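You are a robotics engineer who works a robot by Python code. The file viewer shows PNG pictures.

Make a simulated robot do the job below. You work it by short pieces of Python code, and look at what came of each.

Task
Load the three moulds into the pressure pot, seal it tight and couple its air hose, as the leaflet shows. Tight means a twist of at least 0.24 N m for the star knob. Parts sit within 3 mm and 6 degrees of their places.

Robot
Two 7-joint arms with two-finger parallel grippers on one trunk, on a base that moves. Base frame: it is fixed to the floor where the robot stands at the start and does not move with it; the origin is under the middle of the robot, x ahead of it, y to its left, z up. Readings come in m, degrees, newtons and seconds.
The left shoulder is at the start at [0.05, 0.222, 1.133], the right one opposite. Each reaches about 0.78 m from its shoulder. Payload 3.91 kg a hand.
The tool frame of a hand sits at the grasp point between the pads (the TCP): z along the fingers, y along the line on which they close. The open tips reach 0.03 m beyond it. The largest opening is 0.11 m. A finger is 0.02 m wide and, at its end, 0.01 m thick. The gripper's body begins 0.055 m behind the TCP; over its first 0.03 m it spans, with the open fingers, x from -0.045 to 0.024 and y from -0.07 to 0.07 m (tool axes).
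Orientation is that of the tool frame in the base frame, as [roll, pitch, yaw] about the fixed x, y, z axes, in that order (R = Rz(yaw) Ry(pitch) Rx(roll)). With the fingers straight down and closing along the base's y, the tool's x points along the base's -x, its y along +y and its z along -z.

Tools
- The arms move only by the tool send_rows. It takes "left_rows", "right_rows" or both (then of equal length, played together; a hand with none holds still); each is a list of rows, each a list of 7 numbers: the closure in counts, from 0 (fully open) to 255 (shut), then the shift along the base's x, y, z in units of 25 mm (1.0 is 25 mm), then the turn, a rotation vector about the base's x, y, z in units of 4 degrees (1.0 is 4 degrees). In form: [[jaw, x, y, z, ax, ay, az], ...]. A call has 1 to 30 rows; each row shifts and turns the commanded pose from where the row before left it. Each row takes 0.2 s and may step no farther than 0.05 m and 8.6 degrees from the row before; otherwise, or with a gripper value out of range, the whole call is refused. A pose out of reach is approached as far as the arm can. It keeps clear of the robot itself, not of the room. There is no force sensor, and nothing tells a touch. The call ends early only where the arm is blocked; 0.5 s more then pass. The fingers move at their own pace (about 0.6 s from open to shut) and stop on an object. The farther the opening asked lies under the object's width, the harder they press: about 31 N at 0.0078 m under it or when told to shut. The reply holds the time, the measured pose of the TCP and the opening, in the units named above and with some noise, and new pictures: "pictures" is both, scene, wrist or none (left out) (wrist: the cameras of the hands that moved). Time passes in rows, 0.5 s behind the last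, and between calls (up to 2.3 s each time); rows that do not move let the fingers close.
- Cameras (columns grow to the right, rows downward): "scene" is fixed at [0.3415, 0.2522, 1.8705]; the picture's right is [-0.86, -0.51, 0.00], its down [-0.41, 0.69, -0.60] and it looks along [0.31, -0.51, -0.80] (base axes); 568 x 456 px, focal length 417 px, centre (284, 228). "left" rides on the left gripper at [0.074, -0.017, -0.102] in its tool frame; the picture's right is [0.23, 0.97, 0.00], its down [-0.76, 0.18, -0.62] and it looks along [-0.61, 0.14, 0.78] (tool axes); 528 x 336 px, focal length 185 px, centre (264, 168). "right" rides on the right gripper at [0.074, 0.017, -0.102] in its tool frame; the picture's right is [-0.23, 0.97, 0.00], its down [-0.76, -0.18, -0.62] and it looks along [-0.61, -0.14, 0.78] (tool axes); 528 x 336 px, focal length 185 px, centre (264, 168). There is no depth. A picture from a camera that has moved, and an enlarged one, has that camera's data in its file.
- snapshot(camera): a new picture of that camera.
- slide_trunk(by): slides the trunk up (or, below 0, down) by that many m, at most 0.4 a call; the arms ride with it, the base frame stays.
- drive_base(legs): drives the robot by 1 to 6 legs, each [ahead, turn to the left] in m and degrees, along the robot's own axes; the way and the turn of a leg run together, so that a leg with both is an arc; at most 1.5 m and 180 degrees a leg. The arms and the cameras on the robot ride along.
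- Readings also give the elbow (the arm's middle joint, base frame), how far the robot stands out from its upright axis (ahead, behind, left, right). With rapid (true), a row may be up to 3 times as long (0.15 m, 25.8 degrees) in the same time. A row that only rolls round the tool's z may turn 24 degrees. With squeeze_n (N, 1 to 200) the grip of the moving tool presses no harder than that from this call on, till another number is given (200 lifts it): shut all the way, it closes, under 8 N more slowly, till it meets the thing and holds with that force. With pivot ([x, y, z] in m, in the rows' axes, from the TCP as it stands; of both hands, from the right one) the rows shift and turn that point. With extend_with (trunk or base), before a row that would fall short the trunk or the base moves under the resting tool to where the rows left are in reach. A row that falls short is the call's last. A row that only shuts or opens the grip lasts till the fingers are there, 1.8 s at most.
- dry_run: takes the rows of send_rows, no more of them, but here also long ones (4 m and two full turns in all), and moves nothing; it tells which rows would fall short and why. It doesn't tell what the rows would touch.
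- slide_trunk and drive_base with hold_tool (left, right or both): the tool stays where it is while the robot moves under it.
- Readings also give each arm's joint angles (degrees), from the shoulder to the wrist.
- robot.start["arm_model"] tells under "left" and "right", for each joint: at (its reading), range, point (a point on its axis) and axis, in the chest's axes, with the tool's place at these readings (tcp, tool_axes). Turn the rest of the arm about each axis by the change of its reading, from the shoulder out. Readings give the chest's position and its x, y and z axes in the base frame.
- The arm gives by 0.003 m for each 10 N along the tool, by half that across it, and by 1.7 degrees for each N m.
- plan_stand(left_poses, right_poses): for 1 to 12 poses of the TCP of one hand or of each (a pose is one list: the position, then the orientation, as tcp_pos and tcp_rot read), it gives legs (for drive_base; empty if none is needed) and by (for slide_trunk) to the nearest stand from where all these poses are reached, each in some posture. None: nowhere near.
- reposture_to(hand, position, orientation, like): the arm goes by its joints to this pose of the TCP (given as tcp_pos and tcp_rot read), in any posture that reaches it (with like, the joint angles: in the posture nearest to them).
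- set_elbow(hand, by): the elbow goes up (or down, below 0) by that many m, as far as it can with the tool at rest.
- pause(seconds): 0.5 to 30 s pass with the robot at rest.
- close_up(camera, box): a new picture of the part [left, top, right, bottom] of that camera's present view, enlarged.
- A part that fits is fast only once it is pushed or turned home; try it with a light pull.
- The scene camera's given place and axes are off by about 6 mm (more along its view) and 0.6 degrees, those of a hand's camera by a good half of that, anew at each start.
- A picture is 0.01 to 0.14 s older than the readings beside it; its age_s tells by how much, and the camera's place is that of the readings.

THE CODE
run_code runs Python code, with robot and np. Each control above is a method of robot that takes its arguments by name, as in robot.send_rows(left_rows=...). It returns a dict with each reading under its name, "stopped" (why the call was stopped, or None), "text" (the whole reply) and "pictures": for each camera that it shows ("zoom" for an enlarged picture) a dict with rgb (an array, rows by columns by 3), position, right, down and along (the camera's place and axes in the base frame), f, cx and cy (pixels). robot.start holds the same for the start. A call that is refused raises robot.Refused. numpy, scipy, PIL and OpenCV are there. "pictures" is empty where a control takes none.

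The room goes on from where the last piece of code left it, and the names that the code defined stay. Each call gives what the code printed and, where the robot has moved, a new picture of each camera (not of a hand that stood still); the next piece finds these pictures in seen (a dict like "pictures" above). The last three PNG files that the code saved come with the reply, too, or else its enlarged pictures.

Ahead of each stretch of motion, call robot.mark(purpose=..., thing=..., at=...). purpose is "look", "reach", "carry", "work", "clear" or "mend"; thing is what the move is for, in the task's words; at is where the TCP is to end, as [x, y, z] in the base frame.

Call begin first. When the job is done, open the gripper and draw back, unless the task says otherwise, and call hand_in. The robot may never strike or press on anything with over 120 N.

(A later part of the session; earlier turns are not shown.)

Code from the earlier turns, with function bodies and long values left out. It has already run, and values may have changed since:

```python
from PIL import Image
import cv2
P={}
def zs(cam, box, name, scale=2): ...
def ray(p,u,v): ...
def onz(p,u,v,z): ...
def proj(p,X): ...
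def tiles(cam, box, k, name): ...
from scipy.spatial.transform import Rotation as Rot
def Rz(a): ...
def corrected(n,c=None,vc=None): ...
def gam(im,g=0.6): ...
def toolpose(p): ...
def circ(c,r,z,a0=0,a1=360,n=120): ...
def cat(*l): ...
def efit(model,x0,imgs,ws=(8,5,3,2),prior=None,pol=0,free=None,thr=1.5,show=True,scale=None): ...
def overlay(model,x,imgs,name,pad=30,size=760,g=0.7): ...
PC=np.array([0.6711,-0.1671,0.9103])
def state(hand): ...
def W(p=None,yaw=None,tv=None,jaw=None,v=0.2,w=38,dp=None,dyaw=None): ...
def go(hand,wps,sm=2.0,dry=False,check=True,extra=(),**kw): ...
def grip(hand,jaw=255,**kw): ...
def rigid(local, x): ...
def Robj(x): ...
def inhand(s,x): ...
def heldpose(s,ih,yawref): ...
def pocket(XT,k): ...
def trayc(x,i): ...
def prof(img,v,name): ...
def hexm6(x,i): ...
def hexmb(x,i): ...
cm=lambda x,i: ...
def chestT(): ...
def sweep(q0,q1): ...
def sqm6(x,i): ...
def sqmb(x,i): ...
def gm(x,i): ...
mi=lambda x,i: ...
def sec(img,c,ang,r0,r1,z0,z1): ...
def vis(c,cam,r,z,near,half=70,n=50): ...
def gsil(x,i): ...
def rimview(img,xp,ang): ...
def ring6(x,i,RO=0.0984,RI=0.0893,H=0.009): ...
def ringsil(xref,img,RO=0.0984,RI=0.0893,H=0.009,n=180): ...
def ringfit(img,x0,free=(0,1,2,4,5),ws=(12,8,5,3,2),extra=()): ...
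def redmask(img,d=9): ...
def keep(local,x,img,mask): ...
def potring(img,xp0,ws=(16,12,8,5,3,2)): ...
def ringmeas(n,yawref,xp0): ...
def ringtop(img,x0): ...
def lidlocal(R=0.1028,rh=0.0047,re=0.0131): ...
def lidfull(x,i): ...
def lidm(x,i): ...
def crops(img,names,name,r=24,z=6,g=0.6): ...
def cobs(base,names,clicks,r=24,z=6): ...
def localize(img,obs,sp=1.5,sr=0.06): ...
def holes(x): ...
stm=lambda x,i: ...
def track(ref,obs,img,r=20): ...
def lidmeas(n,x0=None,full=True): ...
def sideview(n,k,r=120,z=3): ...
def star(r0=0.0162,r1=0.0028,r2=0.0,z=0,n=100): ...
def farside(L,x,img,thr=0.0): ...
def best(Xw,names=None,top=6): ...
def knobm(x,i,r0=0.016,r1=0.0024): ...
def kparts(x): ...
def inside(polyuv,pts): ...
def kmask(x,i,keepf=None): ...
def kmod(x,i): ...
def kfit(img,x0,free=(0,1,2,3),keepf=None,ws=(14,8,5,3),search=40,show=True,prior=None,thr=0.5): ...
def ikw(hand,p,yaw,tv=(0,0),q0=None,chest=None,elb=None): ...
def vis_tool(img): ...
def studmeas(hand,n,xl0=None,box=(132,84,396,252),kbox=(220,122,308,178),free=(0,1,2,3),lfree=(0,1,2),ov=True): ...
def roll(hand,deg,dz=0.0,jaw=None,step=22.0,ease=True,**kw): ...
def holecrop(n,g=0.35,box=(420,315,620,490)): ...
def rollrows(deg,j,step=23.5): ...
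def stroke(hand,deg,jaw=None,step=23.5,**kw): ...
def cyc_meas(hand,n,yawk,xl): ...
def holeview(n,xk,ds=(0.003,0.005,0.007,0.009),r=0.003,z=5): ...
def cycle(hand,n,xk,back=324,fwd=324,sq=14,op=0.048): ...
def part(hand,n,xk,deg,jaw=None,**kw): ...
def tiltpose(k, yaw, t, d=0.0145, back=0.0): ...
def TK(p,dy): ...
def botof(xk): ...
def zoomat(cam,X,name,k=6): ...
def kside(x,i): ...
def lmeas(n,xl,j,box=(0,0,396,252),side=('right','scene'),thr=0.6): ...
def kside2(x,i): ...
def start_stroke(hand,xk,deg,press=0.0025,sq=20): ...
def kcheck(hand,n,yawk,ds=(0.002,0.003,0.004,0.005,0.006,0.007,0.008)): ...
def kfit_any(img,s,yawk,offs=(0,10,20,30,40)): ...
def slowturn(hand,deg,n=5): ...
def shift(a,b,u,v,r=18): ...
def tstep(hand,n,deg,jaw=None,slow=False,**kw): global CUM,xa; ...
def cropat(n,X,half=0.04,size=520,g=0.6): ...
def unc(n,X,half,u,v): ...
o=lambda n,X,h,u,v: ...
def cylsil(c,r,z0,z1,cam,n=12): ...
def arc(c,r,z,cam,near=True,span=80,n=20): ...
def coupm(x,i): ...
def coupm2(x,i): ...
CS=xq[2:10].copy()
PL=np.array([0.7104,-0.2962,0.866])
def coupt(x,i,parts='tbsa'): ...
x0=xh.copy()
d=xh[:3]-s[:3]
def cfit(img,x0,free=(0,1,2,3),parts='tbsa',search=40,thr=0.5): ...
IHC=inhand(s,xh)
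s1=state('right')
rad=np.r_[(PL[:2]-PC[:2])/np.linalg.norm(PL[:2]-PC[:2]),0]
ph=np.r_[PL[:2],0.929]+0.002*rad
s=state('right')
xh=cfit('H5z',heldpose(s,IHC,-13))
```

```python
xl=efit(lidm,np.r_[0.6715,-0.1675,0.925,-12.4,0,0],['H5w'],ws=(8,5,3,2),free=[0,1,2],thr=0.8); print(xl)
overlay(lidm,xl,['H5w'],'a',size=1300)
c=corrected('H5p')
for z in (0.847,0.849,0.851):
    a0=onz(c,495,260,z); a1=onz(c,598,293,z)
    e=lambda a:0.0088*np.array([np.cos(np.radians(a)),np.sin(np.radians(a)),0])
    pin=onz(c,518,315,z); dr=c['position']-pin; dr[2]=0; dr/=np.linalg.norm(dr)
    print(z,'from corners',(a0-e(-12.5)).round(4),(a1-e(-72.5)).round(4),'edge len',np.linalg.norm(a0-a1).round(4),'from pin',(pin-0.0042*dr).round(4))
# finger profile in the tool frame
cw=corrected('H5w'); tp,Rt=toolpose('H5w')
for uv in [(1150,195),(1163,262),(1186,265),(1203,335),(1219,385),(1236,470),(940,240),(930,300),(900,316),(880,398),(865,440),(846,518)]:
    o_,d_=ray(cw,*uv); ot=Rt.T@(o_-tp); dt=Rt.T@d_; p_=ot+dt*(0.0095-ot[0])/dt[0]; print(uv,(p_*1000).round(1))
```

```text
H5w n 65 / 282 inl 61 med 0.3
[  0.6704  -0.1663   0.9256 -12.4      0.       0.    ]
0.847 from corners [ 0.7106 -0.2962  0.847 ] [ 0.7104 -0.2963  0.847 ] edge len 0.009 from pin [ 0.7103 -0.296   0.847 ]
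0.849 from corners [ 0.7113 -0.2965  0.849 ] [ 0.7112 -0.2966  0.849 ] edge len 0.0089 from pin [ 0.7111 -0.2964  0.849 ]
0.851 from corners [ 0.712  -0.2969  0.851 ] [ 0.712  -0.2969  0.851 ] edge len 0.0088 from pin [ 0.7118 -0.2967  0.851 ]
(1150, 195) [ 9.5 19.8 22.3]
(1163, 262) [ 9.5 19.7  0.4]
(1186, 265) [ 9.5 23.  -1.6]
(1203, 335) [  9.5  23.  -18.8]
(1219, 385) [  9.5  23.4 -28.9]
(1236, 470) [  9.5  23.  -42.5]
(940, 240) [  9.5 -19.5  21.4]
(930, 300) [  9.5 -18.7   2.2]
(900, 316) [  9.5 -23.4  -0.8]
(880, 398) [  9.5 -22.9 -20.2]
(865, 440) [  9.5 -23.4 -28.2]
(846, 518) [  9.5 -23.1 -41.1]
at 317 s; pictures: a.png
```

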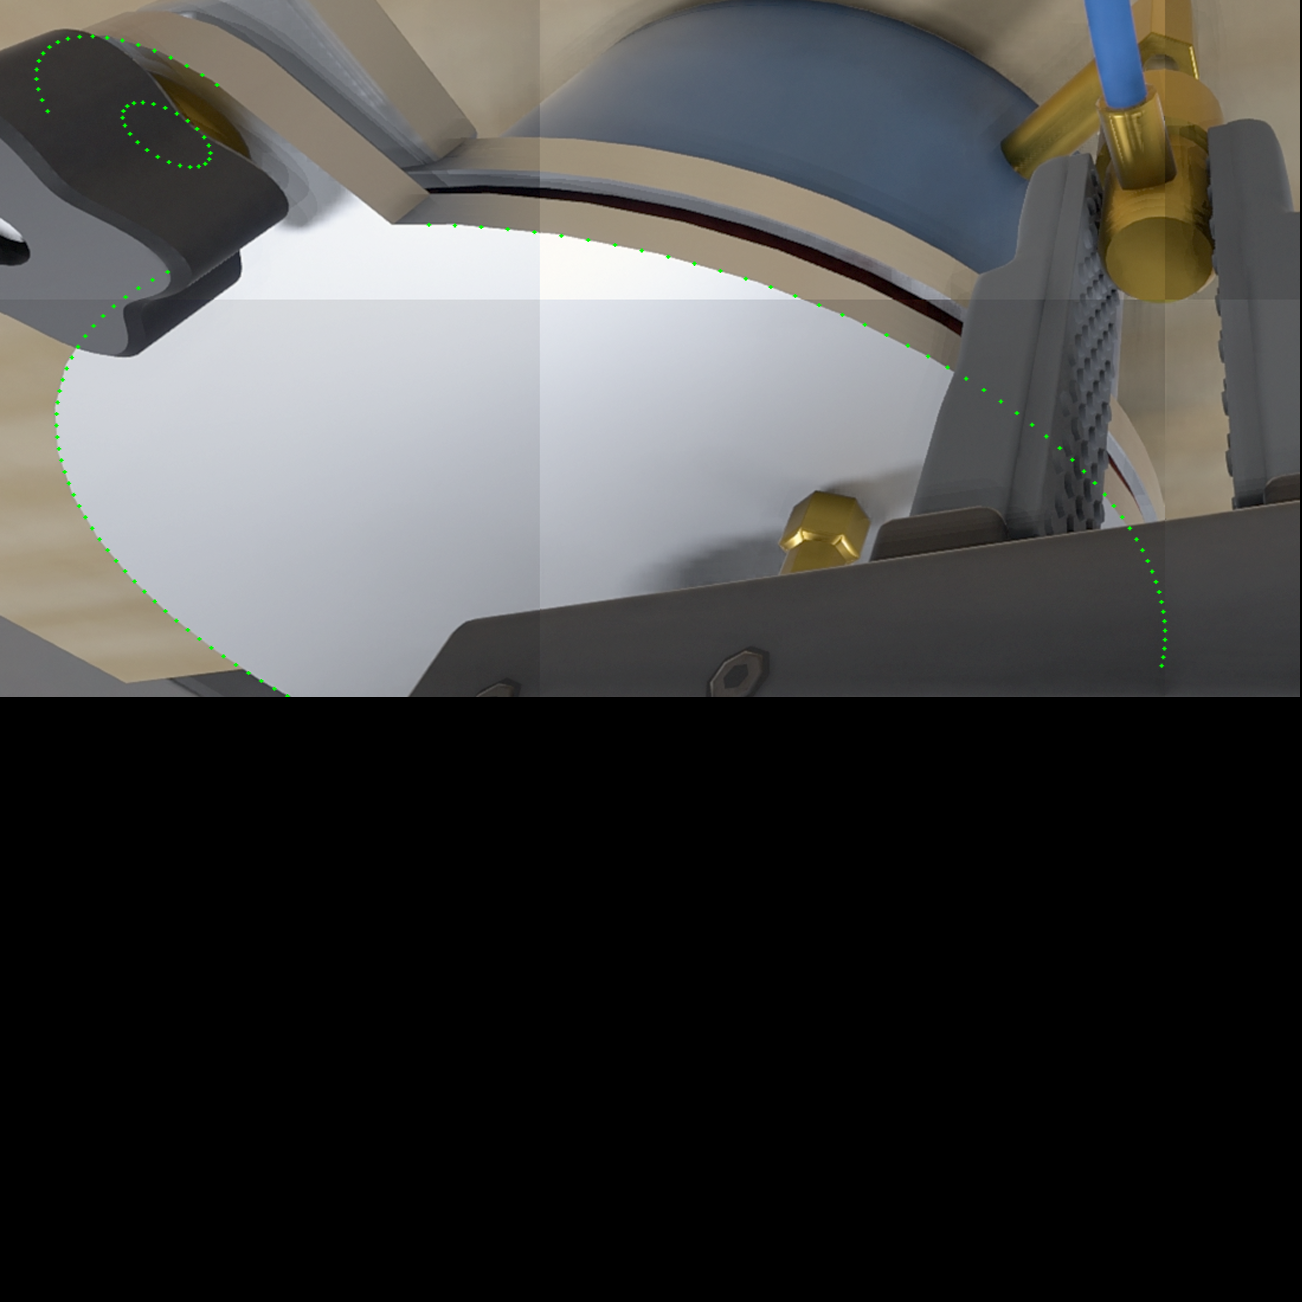

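```python
go('right',[W(dp=[-0.0013,0.0011,-0.0095],v=0.03)],sm=1.0)
def hexm_(x,i):
    A=[-12.5,-72.5,-132.5,47.5]; V=[x[:2]+0.0088*np.array([np.cos(np.radians(a)),np.sin(np.radians(a))]) for a in A]
    def seg(p,q,n=12,t0=0.1,t1=0.9):
        p,q=np.array(p),np.array(q); t=np.linspace(t0,t1,n)[:,None]; return p+(q-p)*t,np.tile((q-p)/np.linalg.norm(q-p),(n,1))
    zt,zb=x[2],x[2]-x[3]
    return cat(seg([*V[0],zt],[*V[1],zt]),seg([*V[0],zb],[*V[1],zb]),seg([*V[1],zt],[*V[1],zb]),seg([*V[0],zt],[*V[0],zb]),seg([*V[0],zb],[*V[3],zb],6,0.1,0.45),seg([*V[1],zt],[*V[2],zt],6,0.1,0.5))
def cmeas(n,xl,xp):
    zs('right',[220,114,308,170],n+'z'); s=state('right'); xh=cfit(n+'z',heldpose(s,IHC,-13)); print('coupler',xh.round(4),'inhand',(inhand(s,xh)[0]*1000).round(2))
    zs('right',[220,90,308,146],n+'p'); tiles('right',[0,84,396,252],4,n+'w')
    xl2=efit(lidm,xl,[n+'w'],ws=(8,5,3,2),free=[0,1,2],thr=0.8)
    x0=xp.copy(); x0[:3]+=xl2[:3]-xl[:3]
    xp2=efit(hexm_,x0,[n+'p'],ws=(10,6,4,3),free=[0,1],thr=0.5)
    bot=xh[:3]-0.042*Rot.from_rotvec([xh[4],xh[5],0],degrees=True).as_matrix()[:,2]
    print('lid',xl2.round(4),'hex',xp2.round(4),'hex - mouth mm',((xp2[:3]-bot)*1000).round(2),'by lid',((xl2[:2]+[0.04096,-0.12968]-bot[:2])*1000).round(2))
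    overlay(lambda x,i:cat(hexm_(x,i),coupt(xh,i,'s')),xp2,[n+'p'],'a',pad=80)
    return xh,xl2,xp2
xp=efit(hexm_,np.r_[0.7114,-0.2965,0.8496,0.026],['H5p'],ws=(10,6,4,3),free=[0,1,3],thr=0.5); print(xp)
xh,xl,xp=cmeas('H6',xl,xp)
```

```text
right t 317.7 tcp [ 0.7096 -0.2976  0.9189] yaw -191.40 tilt [ 0.15 -0.03] read [0.7096, -0.2977, 0.9203] [-179.8, 0.0, -11.3] w 0.0175 q [86.2, 15.4, -88.5, 86.8, -93.6, 90.1, 70.4] elbow [0.5446, -0.5334, 1.1106] chest [0.27, -0.1873, 1.1292] stopped None
  rows 3 err mm [-2.22 -0.47 -0.65] deg [ 0.04  0.1  -0.  ]
   H5p n 43 / 60 inl 39 med 0.17
[ 0.7118 -0.2967  0.8496  0.0272]
   H6z n 91 / 148 inl 60 med 0.63
coupler [  0.7093  -0.297    0.9102 -12.8906   0.0329  -0.1358] inhand [-0.36 -0.44  8.76]
   H6w n 60 / 282 inl 57 med 0.33
   H6p n 49 / 60 inl 42 med 0.2
lid [  0.6679  -0.1662   0.9256 -12.4      0.       0.    ] hex [ 0.7094 -0.2962  0.8496  0.0272] hex - mouth mm [ -0.03   0.79 -18.54] by lid [-0.54  1.1 ]
at 318 s; pictures: scene, right, H6z.png, H6p.png, a.png
```

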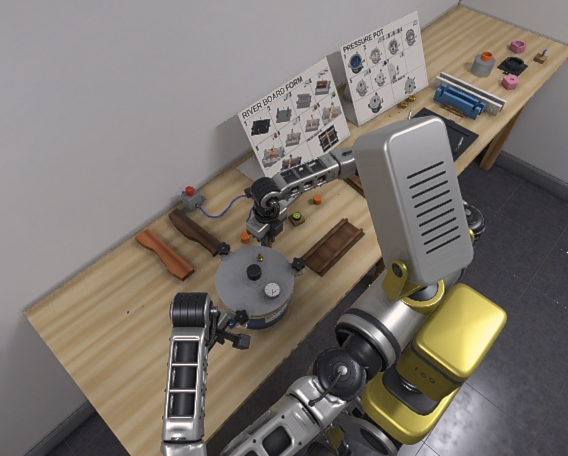

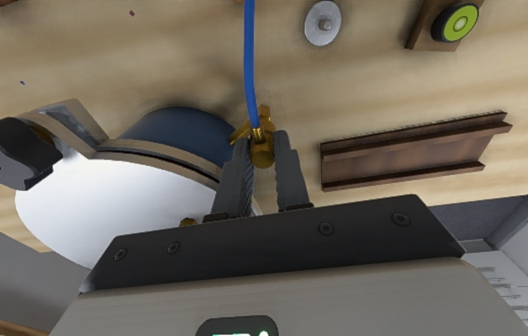

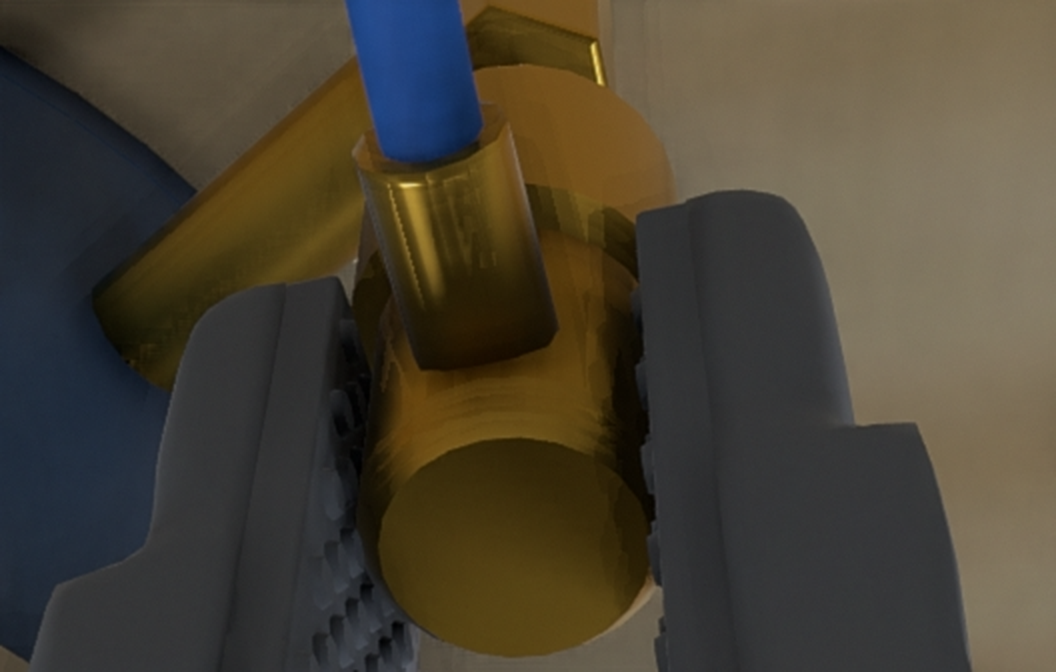

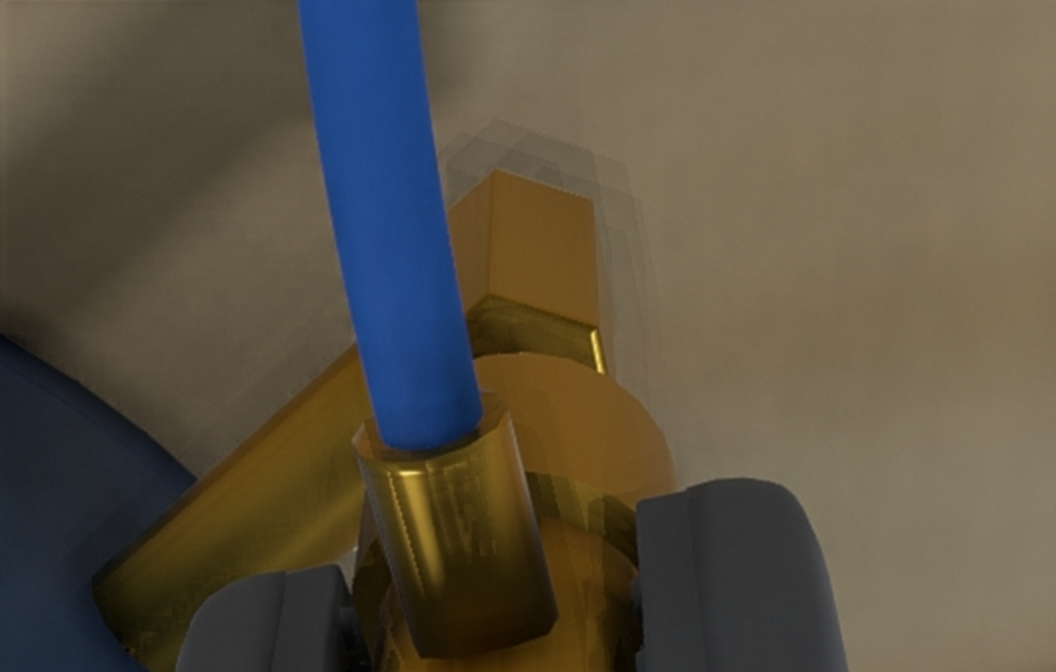

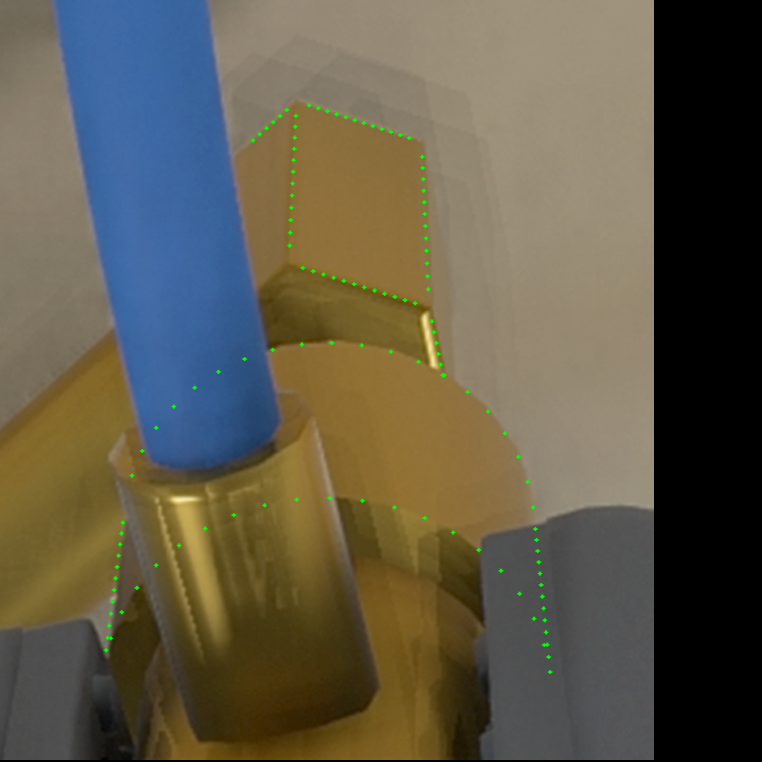

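```python
robot.mark(purpose='work',thing='air hose coupler',at=[0.7104,-0.2964,0.90])
go('right',[W(dp=[-0.0003,0.0007,-0.001],v=0.006),W(dp=[0,0,-0.009],v=0.018)],sm=1.0)
xh,xl,xp=cmeas('H7',xl,xp)
```

```text
right t 318.9 tcp [ 0.7101 -0.2972  0.9099] yaw -191.41 tilt [0.03 0.02] read [0.7093, -0.2966, 0.9121] [-179.8, 0.1, -11.3] w 0.0175 q [85.4, 15.1, -89.1, 86.4, -94.2, 89.4, 70.4] elbow [0.5484, -0.5335, 1.1078] chest [0.2697, -0.1872, 1.1293] stopped None
  rows 5 err mm [ 0.82 -0.32  0.99] deg [-0.01 -0.13  0.05]
   H7z n 95 / 148 inl 68 med 0.57
coupler [  0.7098  -0.2967   0.9011 -12.9396  -0.0957  -0.0854] inhand [-0.43 -0.46  8.85]
   H7w n 31 / 282 inl 28 med 0.34
   H7p n 19 / 60 inl 10 med 0.98
lid [  0.6686  -0.1637   0.9232 -12.4      0.       0.    ] hex [ 0.7101 -0.2934  0.8472  0.0272] hex - mouth mm [  0.3    3.32 -11.89] by lid [-0.29  3.3 ]
at 319 s; pictures: scene, right, H7z.png, H7p.png, a.png
```

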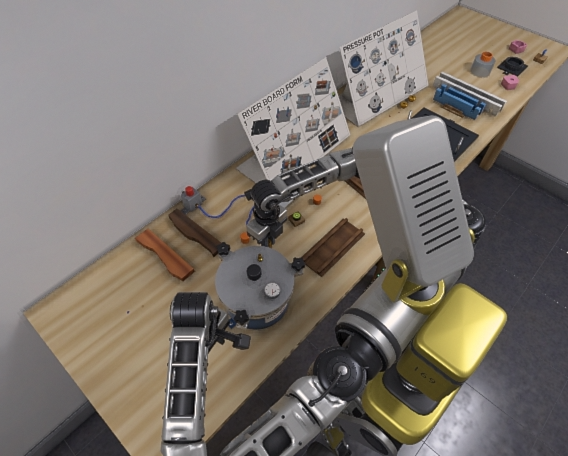

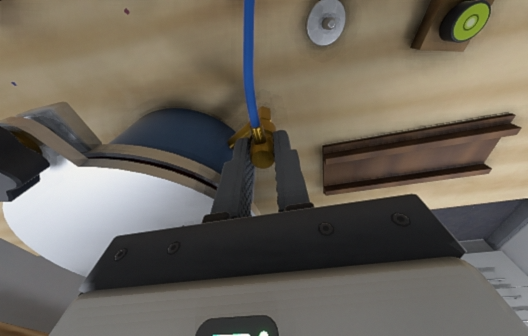

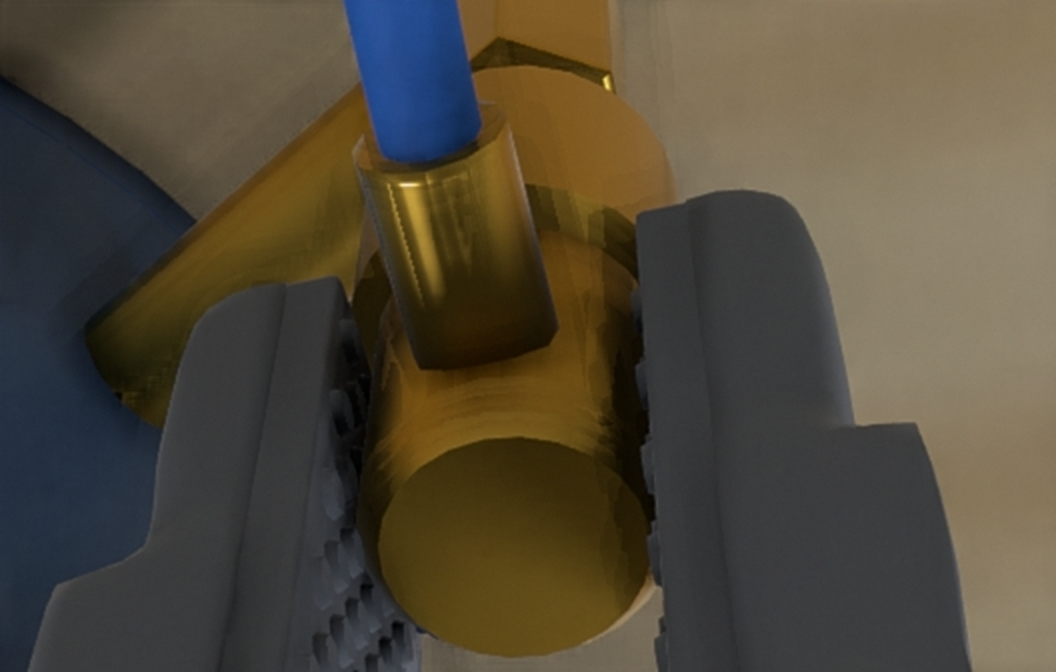

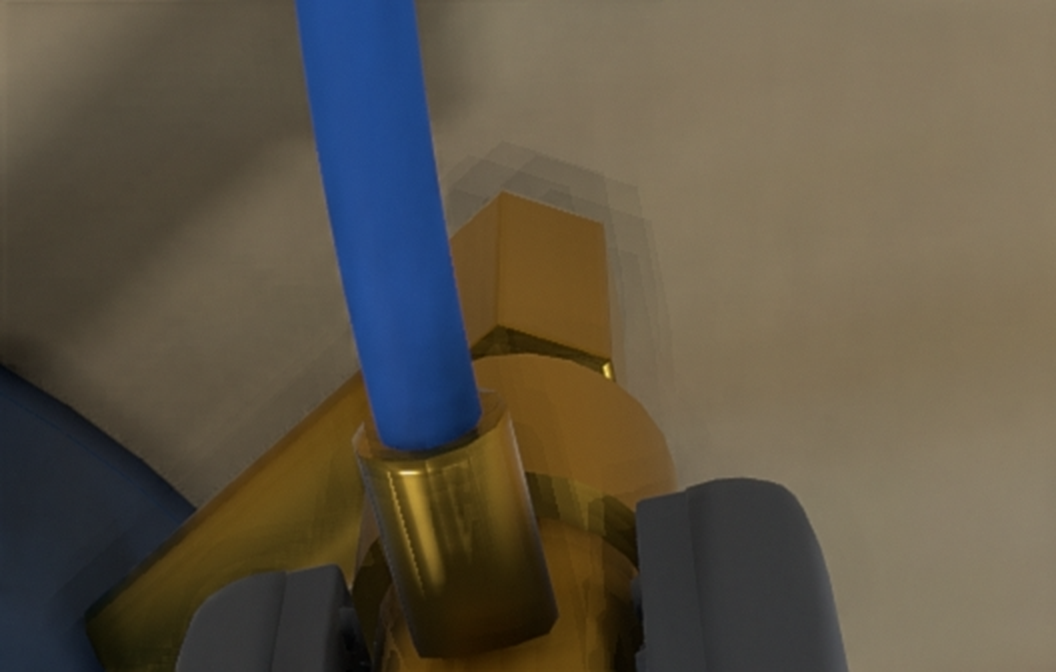

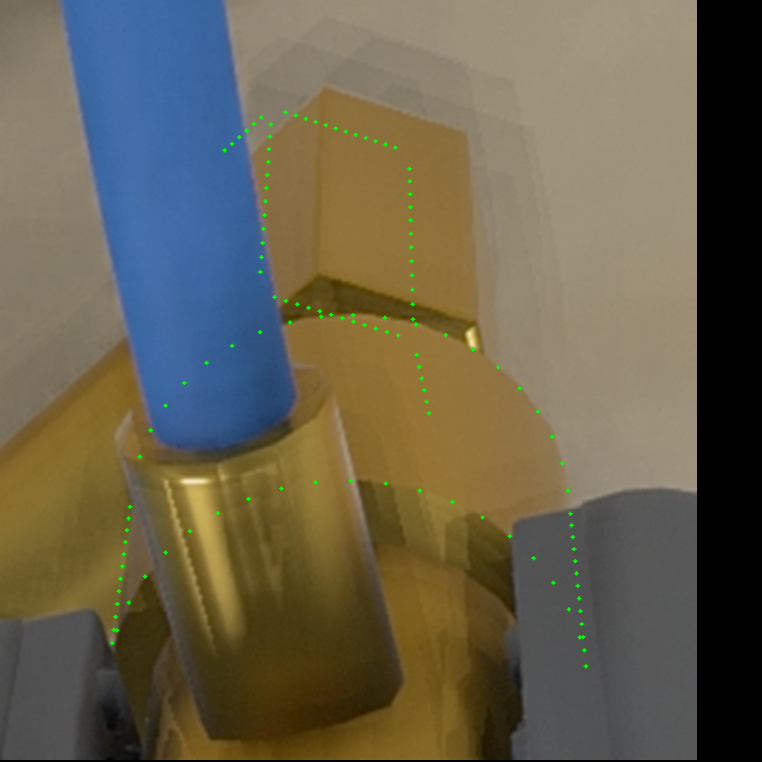

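```python
def gapmeas(n,xh,g0,take=False):
    if take: zs('right',[220,90,308,146],n)
    bot=xh[:3]-0.042*Rot.from_rotvec([xh[4],xh[5],0],degrees=True).as_matrix()[:,2]
    c=corrected(n); dr=c['position']-bot; dr[2]=0; dr/=np.linalg.norm(dr); sd=np.cross([0,0,1],dr)
    def m(y,i):
        X,T=hexm_(np.r_[bot[:2]+0.0003*dr[:2]+y[1]*sd[:2],bot[2]-y[0],0.0272],i)
        k=np.r_[12:24,24:30,42:48,48:54] if y[0]<0.006 else np.arange(54)
        k=np.r_[12:24,30:36,42:48,48:54]
        return X[k],T[k]
    y=efit(m,[g0,0],[n],ws=(25,12,6,3),thr=0.5); print('gap mm %.2f side %.2f'%(y[0]*1000,y[1]*1000))
    overlay(lambda x,i:cat(m(y,i),coupt(xh,i,'s')),y,[n],'a',pad=80)
    return y
y=gapmeas('H7p',xh,0.0095)
```

```text
H7p n 21 / 30 inl 20 med 0.21
gap mm 11.43 side -0.13
at 319 s; pictures: a.png
```

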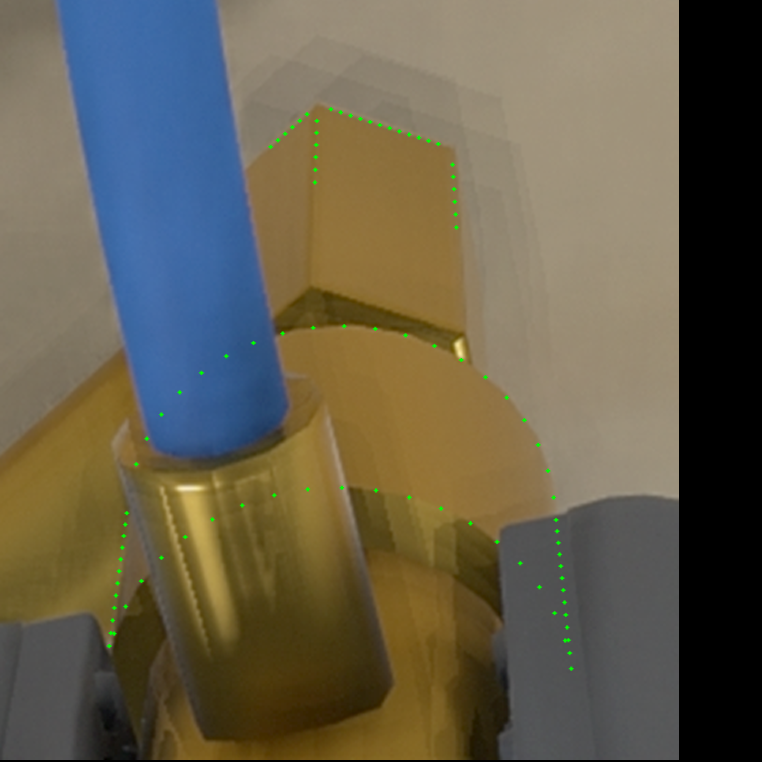

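```python
ZC=0.9099+0.0  # running record of commanded height
s0=state('right'); zoomat('scene',[0.7104,-0.2964,0.93],'H7c')
go('right',[W(dp=[0,0,-0.011],v=0.014)],sm=1.0)
zs('right',[220,114,308,170],'H8z'); s=state('right'); xh=cfit('H8z',heldpose(s,IHC,-13)); print('coupler',xh.round(4),'inhand',(inhand(s,xh)[0]*1000).round(2))
y=gapmeas('H8p',xh,0.002,take=True); tiles('right',[132,0,528,252],4,'H8w'); zoomat('scene',[0.7104,-0.2964,0.93],'H8c')
```

```text
right t 320.1 tcp [ 0.7106 -0.2955  0.9055] yaw -191.35 tilt [ 0.08 -0.11] read [0.7106, -0.2966, 0.9053] [-179.8, -0.1, -11.3] w 0.0175 q [84.8, 15.2, -89.5, 86.4, -95.0, 88.7, 70.4] elbow [0.545, -0.5353, 1.1061] chest [0.2696, -0.1869, 1.1296] stopped None
  rows 5 err mm [0.49 1.74 6.58] deg [ 0.06  0.06 -0.12]
   H8z n 82 / 148 inl 62 med 0.55
coupler [  0.7102  -0.2949   0.8966 -12.8375  -0.0368  -0.2105] inhand [-0.5  -0.46  8.96]
   H8p n 22 / 30 inl 20 med 0.21
gap mm 4.88 side -0.05
at 320 s; pictures: scene, right, H8p.png, a.png, H8c.png
```

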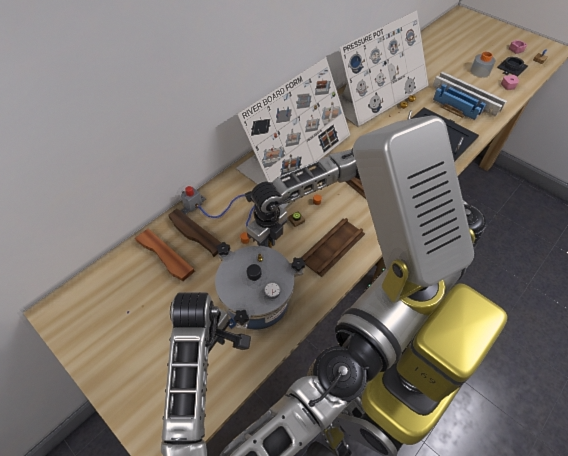

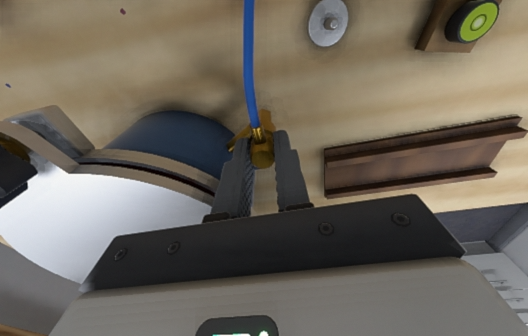

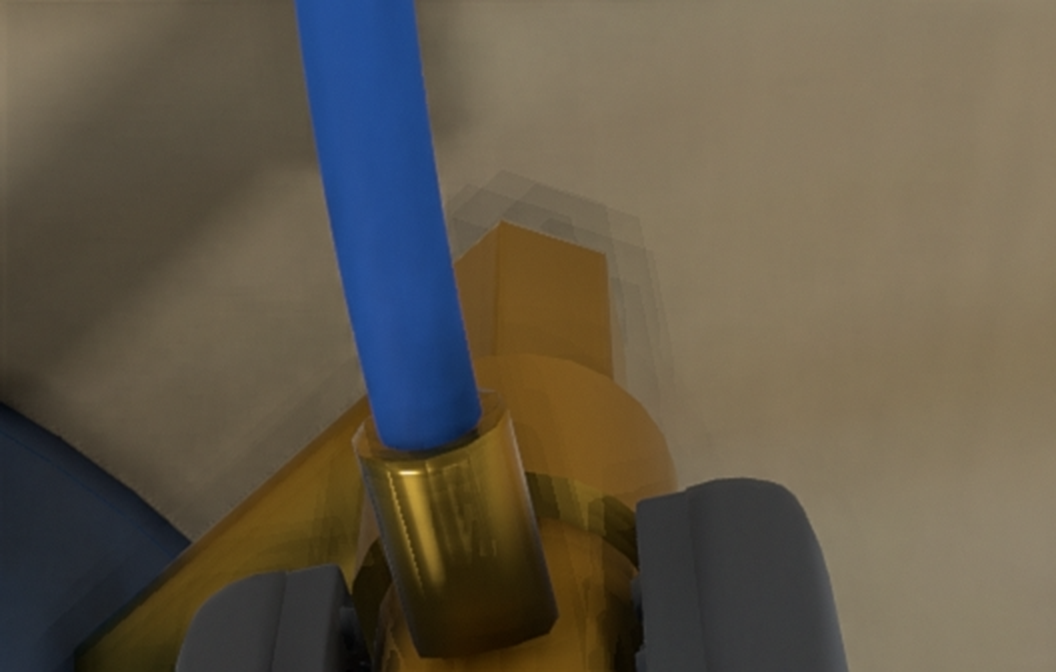

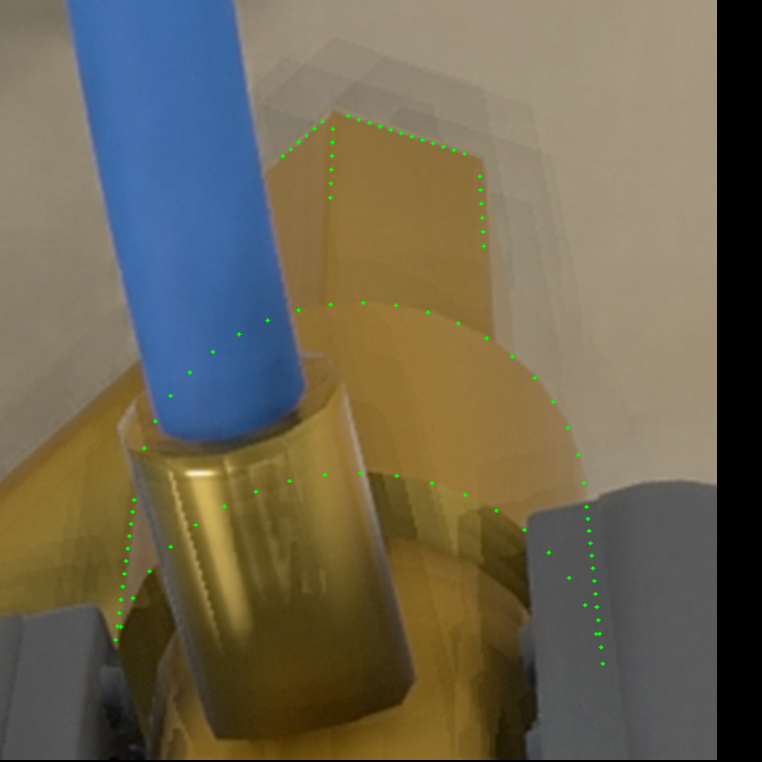

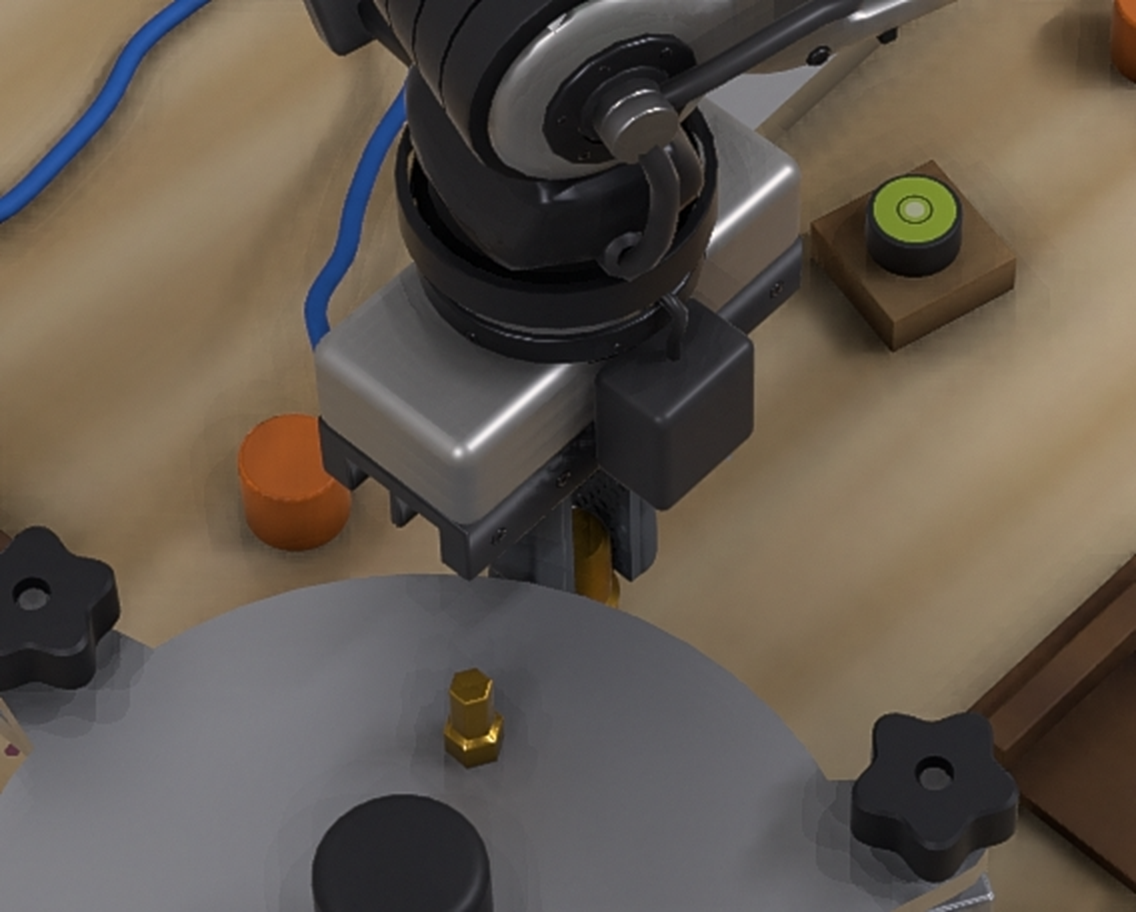

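```python
def push(n,dz,g0,v=0.012):
    global xh
    go('right',[W(dp=[0,0,dz],v=v)],sm=1.0)
    zs('right',[220,114,308,170],n+'z'); s=state('right'); xh=cfit(n+'z',heldpose(s,IHC,-13)); print('coupler',xh.round(4),'inhand',(inhand(s,xh)[0]*1000).round(2))
    return gapmeas(n+'p',xh,g0,take=True)
y=push('H9',-0.007,0.001)
```

```text
right t 321.1 tcp [ 0.7106 -0.296   0.8996] yaw -191.48 tilt [ 0.09 -0.18] read [0.7092, -0.2969, 0.9006] [-179.8, -0.1, -11.3] w 0.0175 q [84.3, 15.1, -89.8, 86.3, -95.4, 88.2, 70.3] elbow [0.5438, -0.5329, 1.1002] chest [0.2693, -0.187, 1.1295] stopped None
  rows 4 err mm [-0.   -0.54  1.11] deg [-0.12  0.01 -0.07]
   H9z n 89 / 148 inl 66 med 0.6
coupler [  0.7103  -0.2955   0.8909 -13.0593  -0.0319  -0.2846] inhand [-0.4  -0.42  8.77]
   H9p n 20 / 30 inl 20 med 0.23
gap mm -0.06 side -0.08
at 321 s; pictures: scene, right, H9z.png, H9p.png, a.png
```

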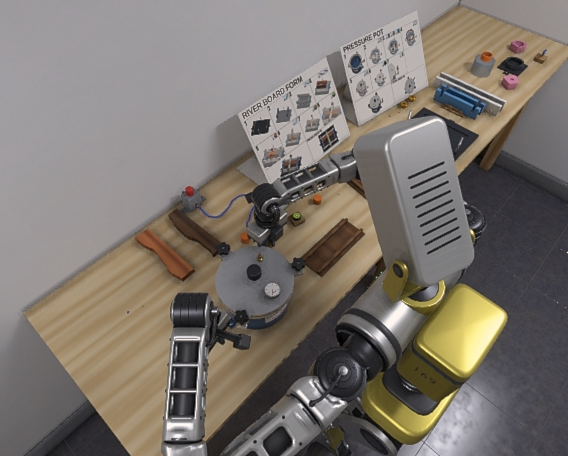

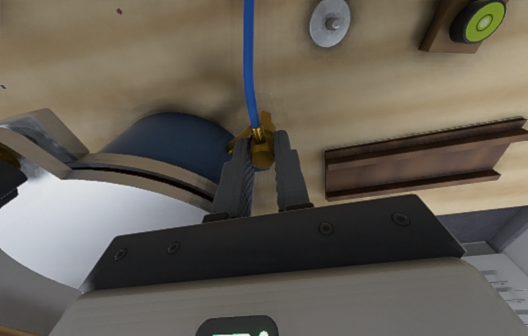

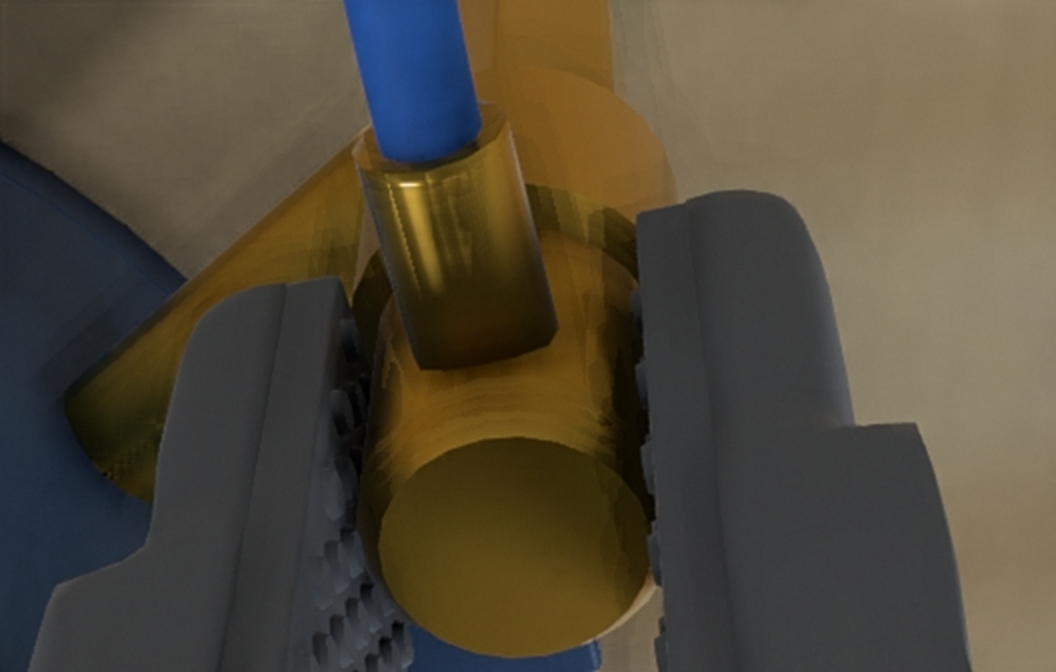

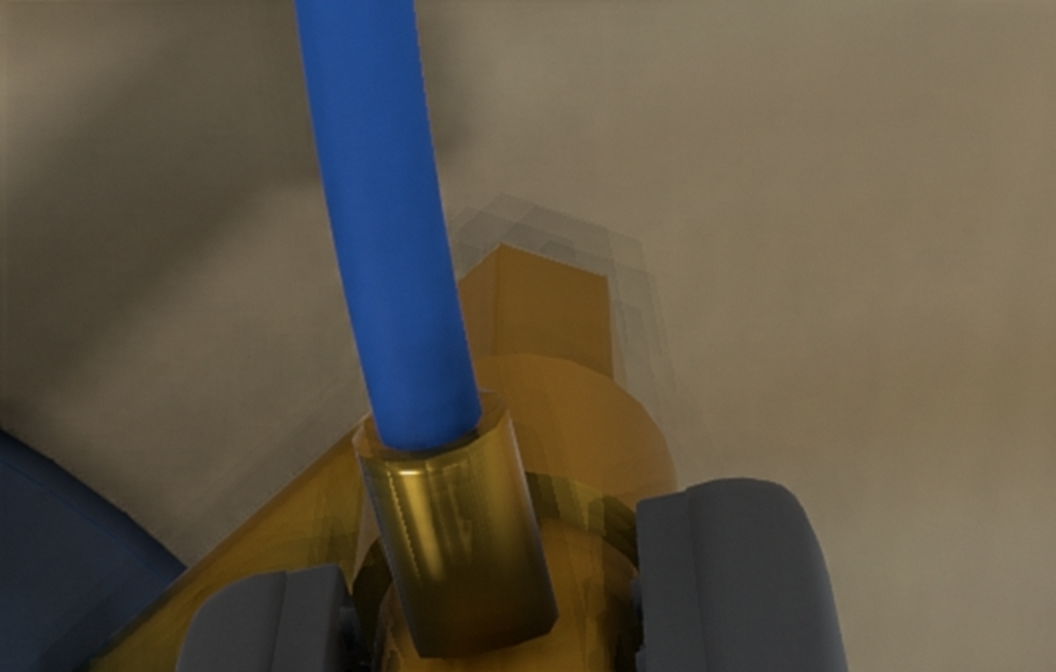

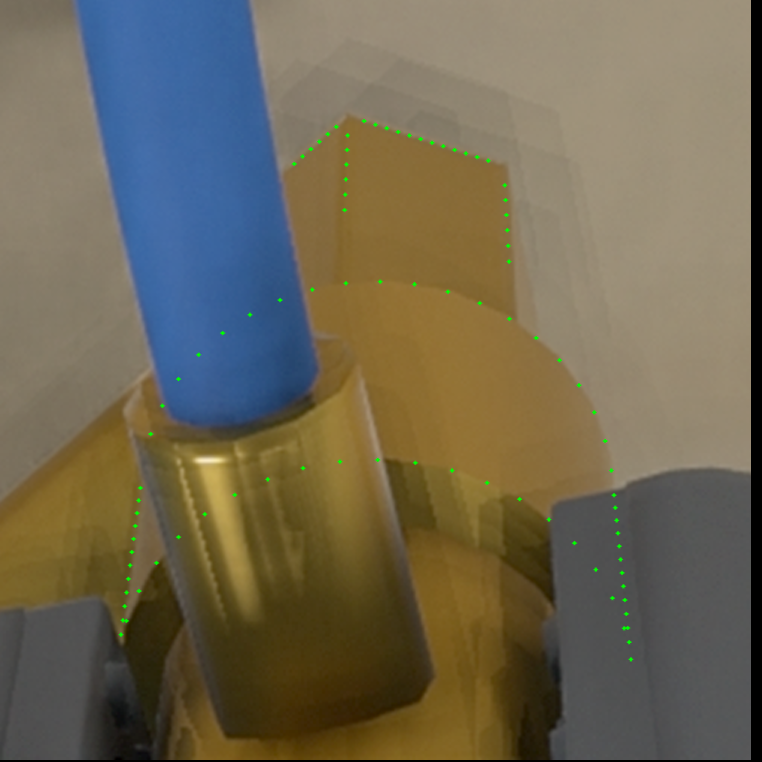

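```python
y=push('H10',-0.0025,0.0,v=0.008)
```

```text
right t 321.7 tcp [ 0.7105 -0.296   0.8996] yaw -191.47 tilt [ 0.1 -0.2] read [0.7092, -0.297, 0.9005] [-179.8, -0.2, -11.4] w 0.0175 q [84.3, 15.1, -89.8, 86.2, -95.5, 88.2, 70.3] elbow [0.5438, -0.5329, 1.1002] chest [0.2691, -0.1869, 1.1296] stopped None
  rows 3 err mm [-0.06  0.01  2.48] deg [ 0.    0.01 -0.02]
   H10z n 88 / 148 inl 70 med 0.51
coupler [  0.7102  -0.2955   0.8908 -13.0834  -0.0234  -0.3058] inhand [-0.45 -0.44  8.83]
   H10p n 23 / 30 inl 23 med 0.18
gap mm -0.03 side -0.08
at 322 s; pictures: scene, H10z.png, H10p.png, a.png
```

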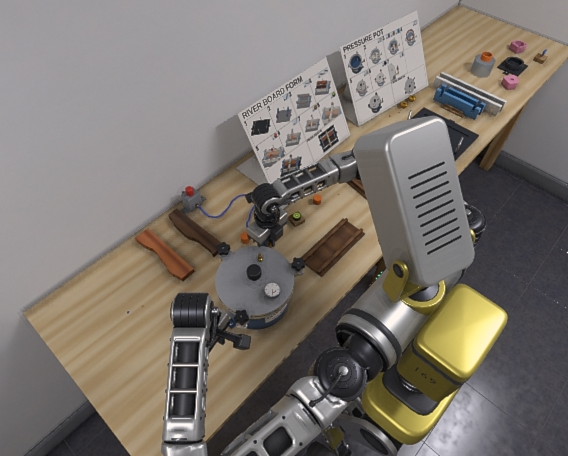

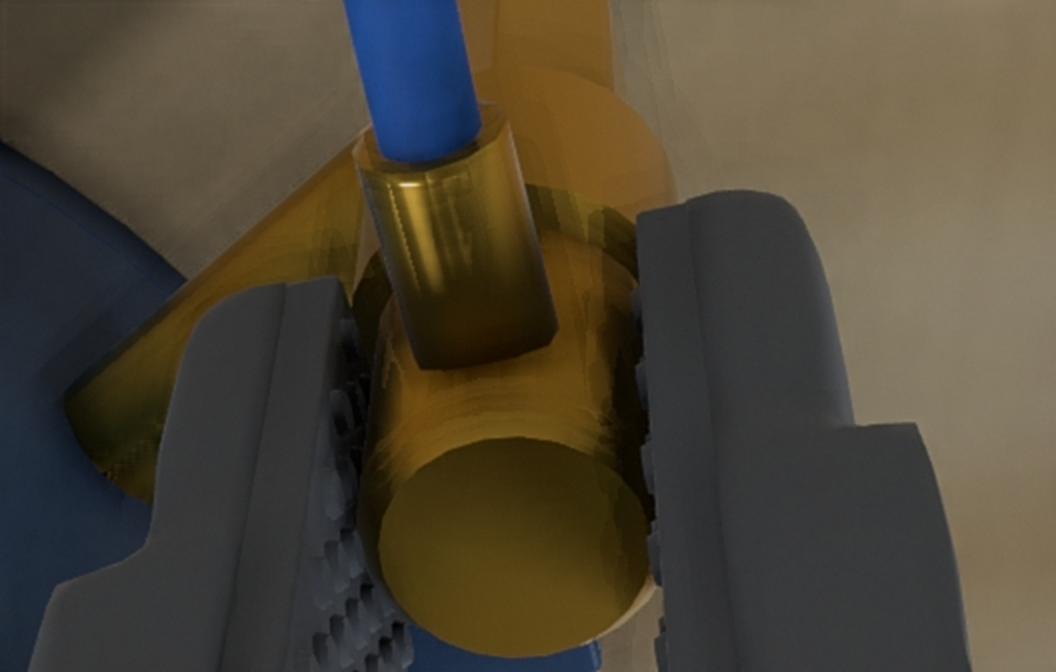

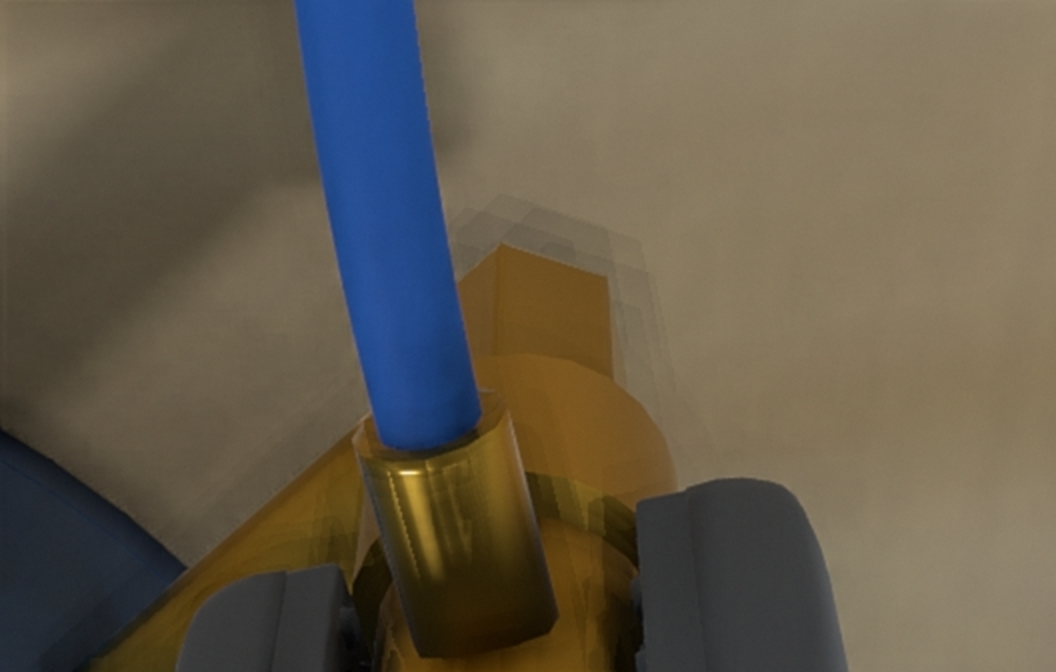

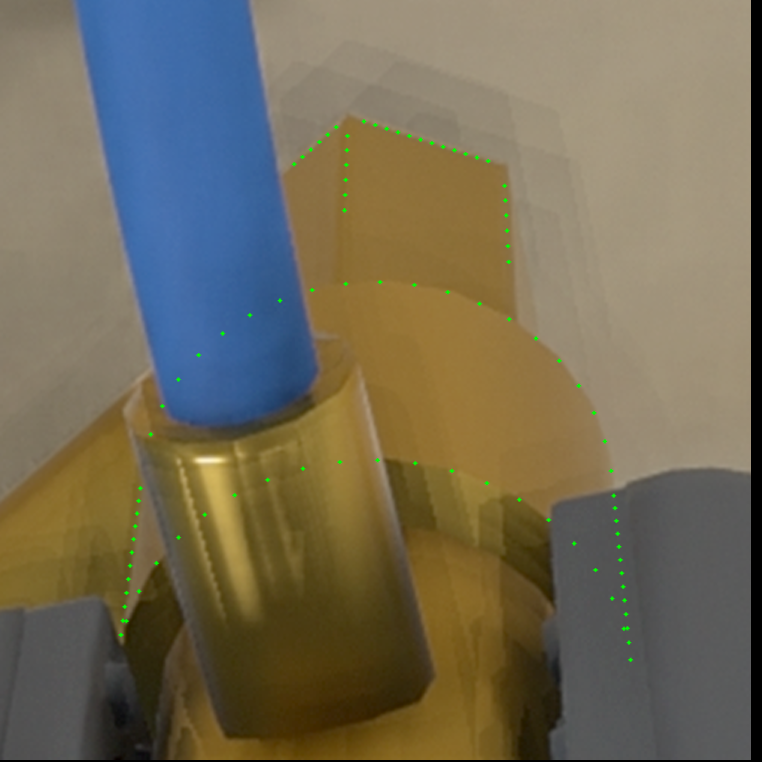

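```python
y=push('H11',0.015,0.0,v=0.02)
```

```text
right t 323.0 tcp [ 0.7109 -0.2975  0.8996] yaw -191.41 tilt [0.36 0.07] read [0.7095, -0.2971, 0.9006] [-179.7, 0.3, -11.3] w 0.0175 q [84.4, 15.3, -89.7, 86.5, -95.1, 88.3, 70.3] elbow [0.5426, -0.5326, 1.0982] chest [0.2717, -0.1879, 1.1292] stopped None
  rows 5 err mm [  0.39  -1.51 -15.04] deg [0.06 0.26 0.27]
   H11z n 96 / 148 inl 66 med 0.56
coupler [  0.7105  -0.2969   0.8906 -13.0032   0.2361  -0.0385] inhand [-0.52 -0.48  8.93]
   H11p n 23 / 30 inl 23 med 0.18
gap mm 0.24 side 0.00
at 323 s; pictures: scene, H11z.png, H11p.png, a.png
```

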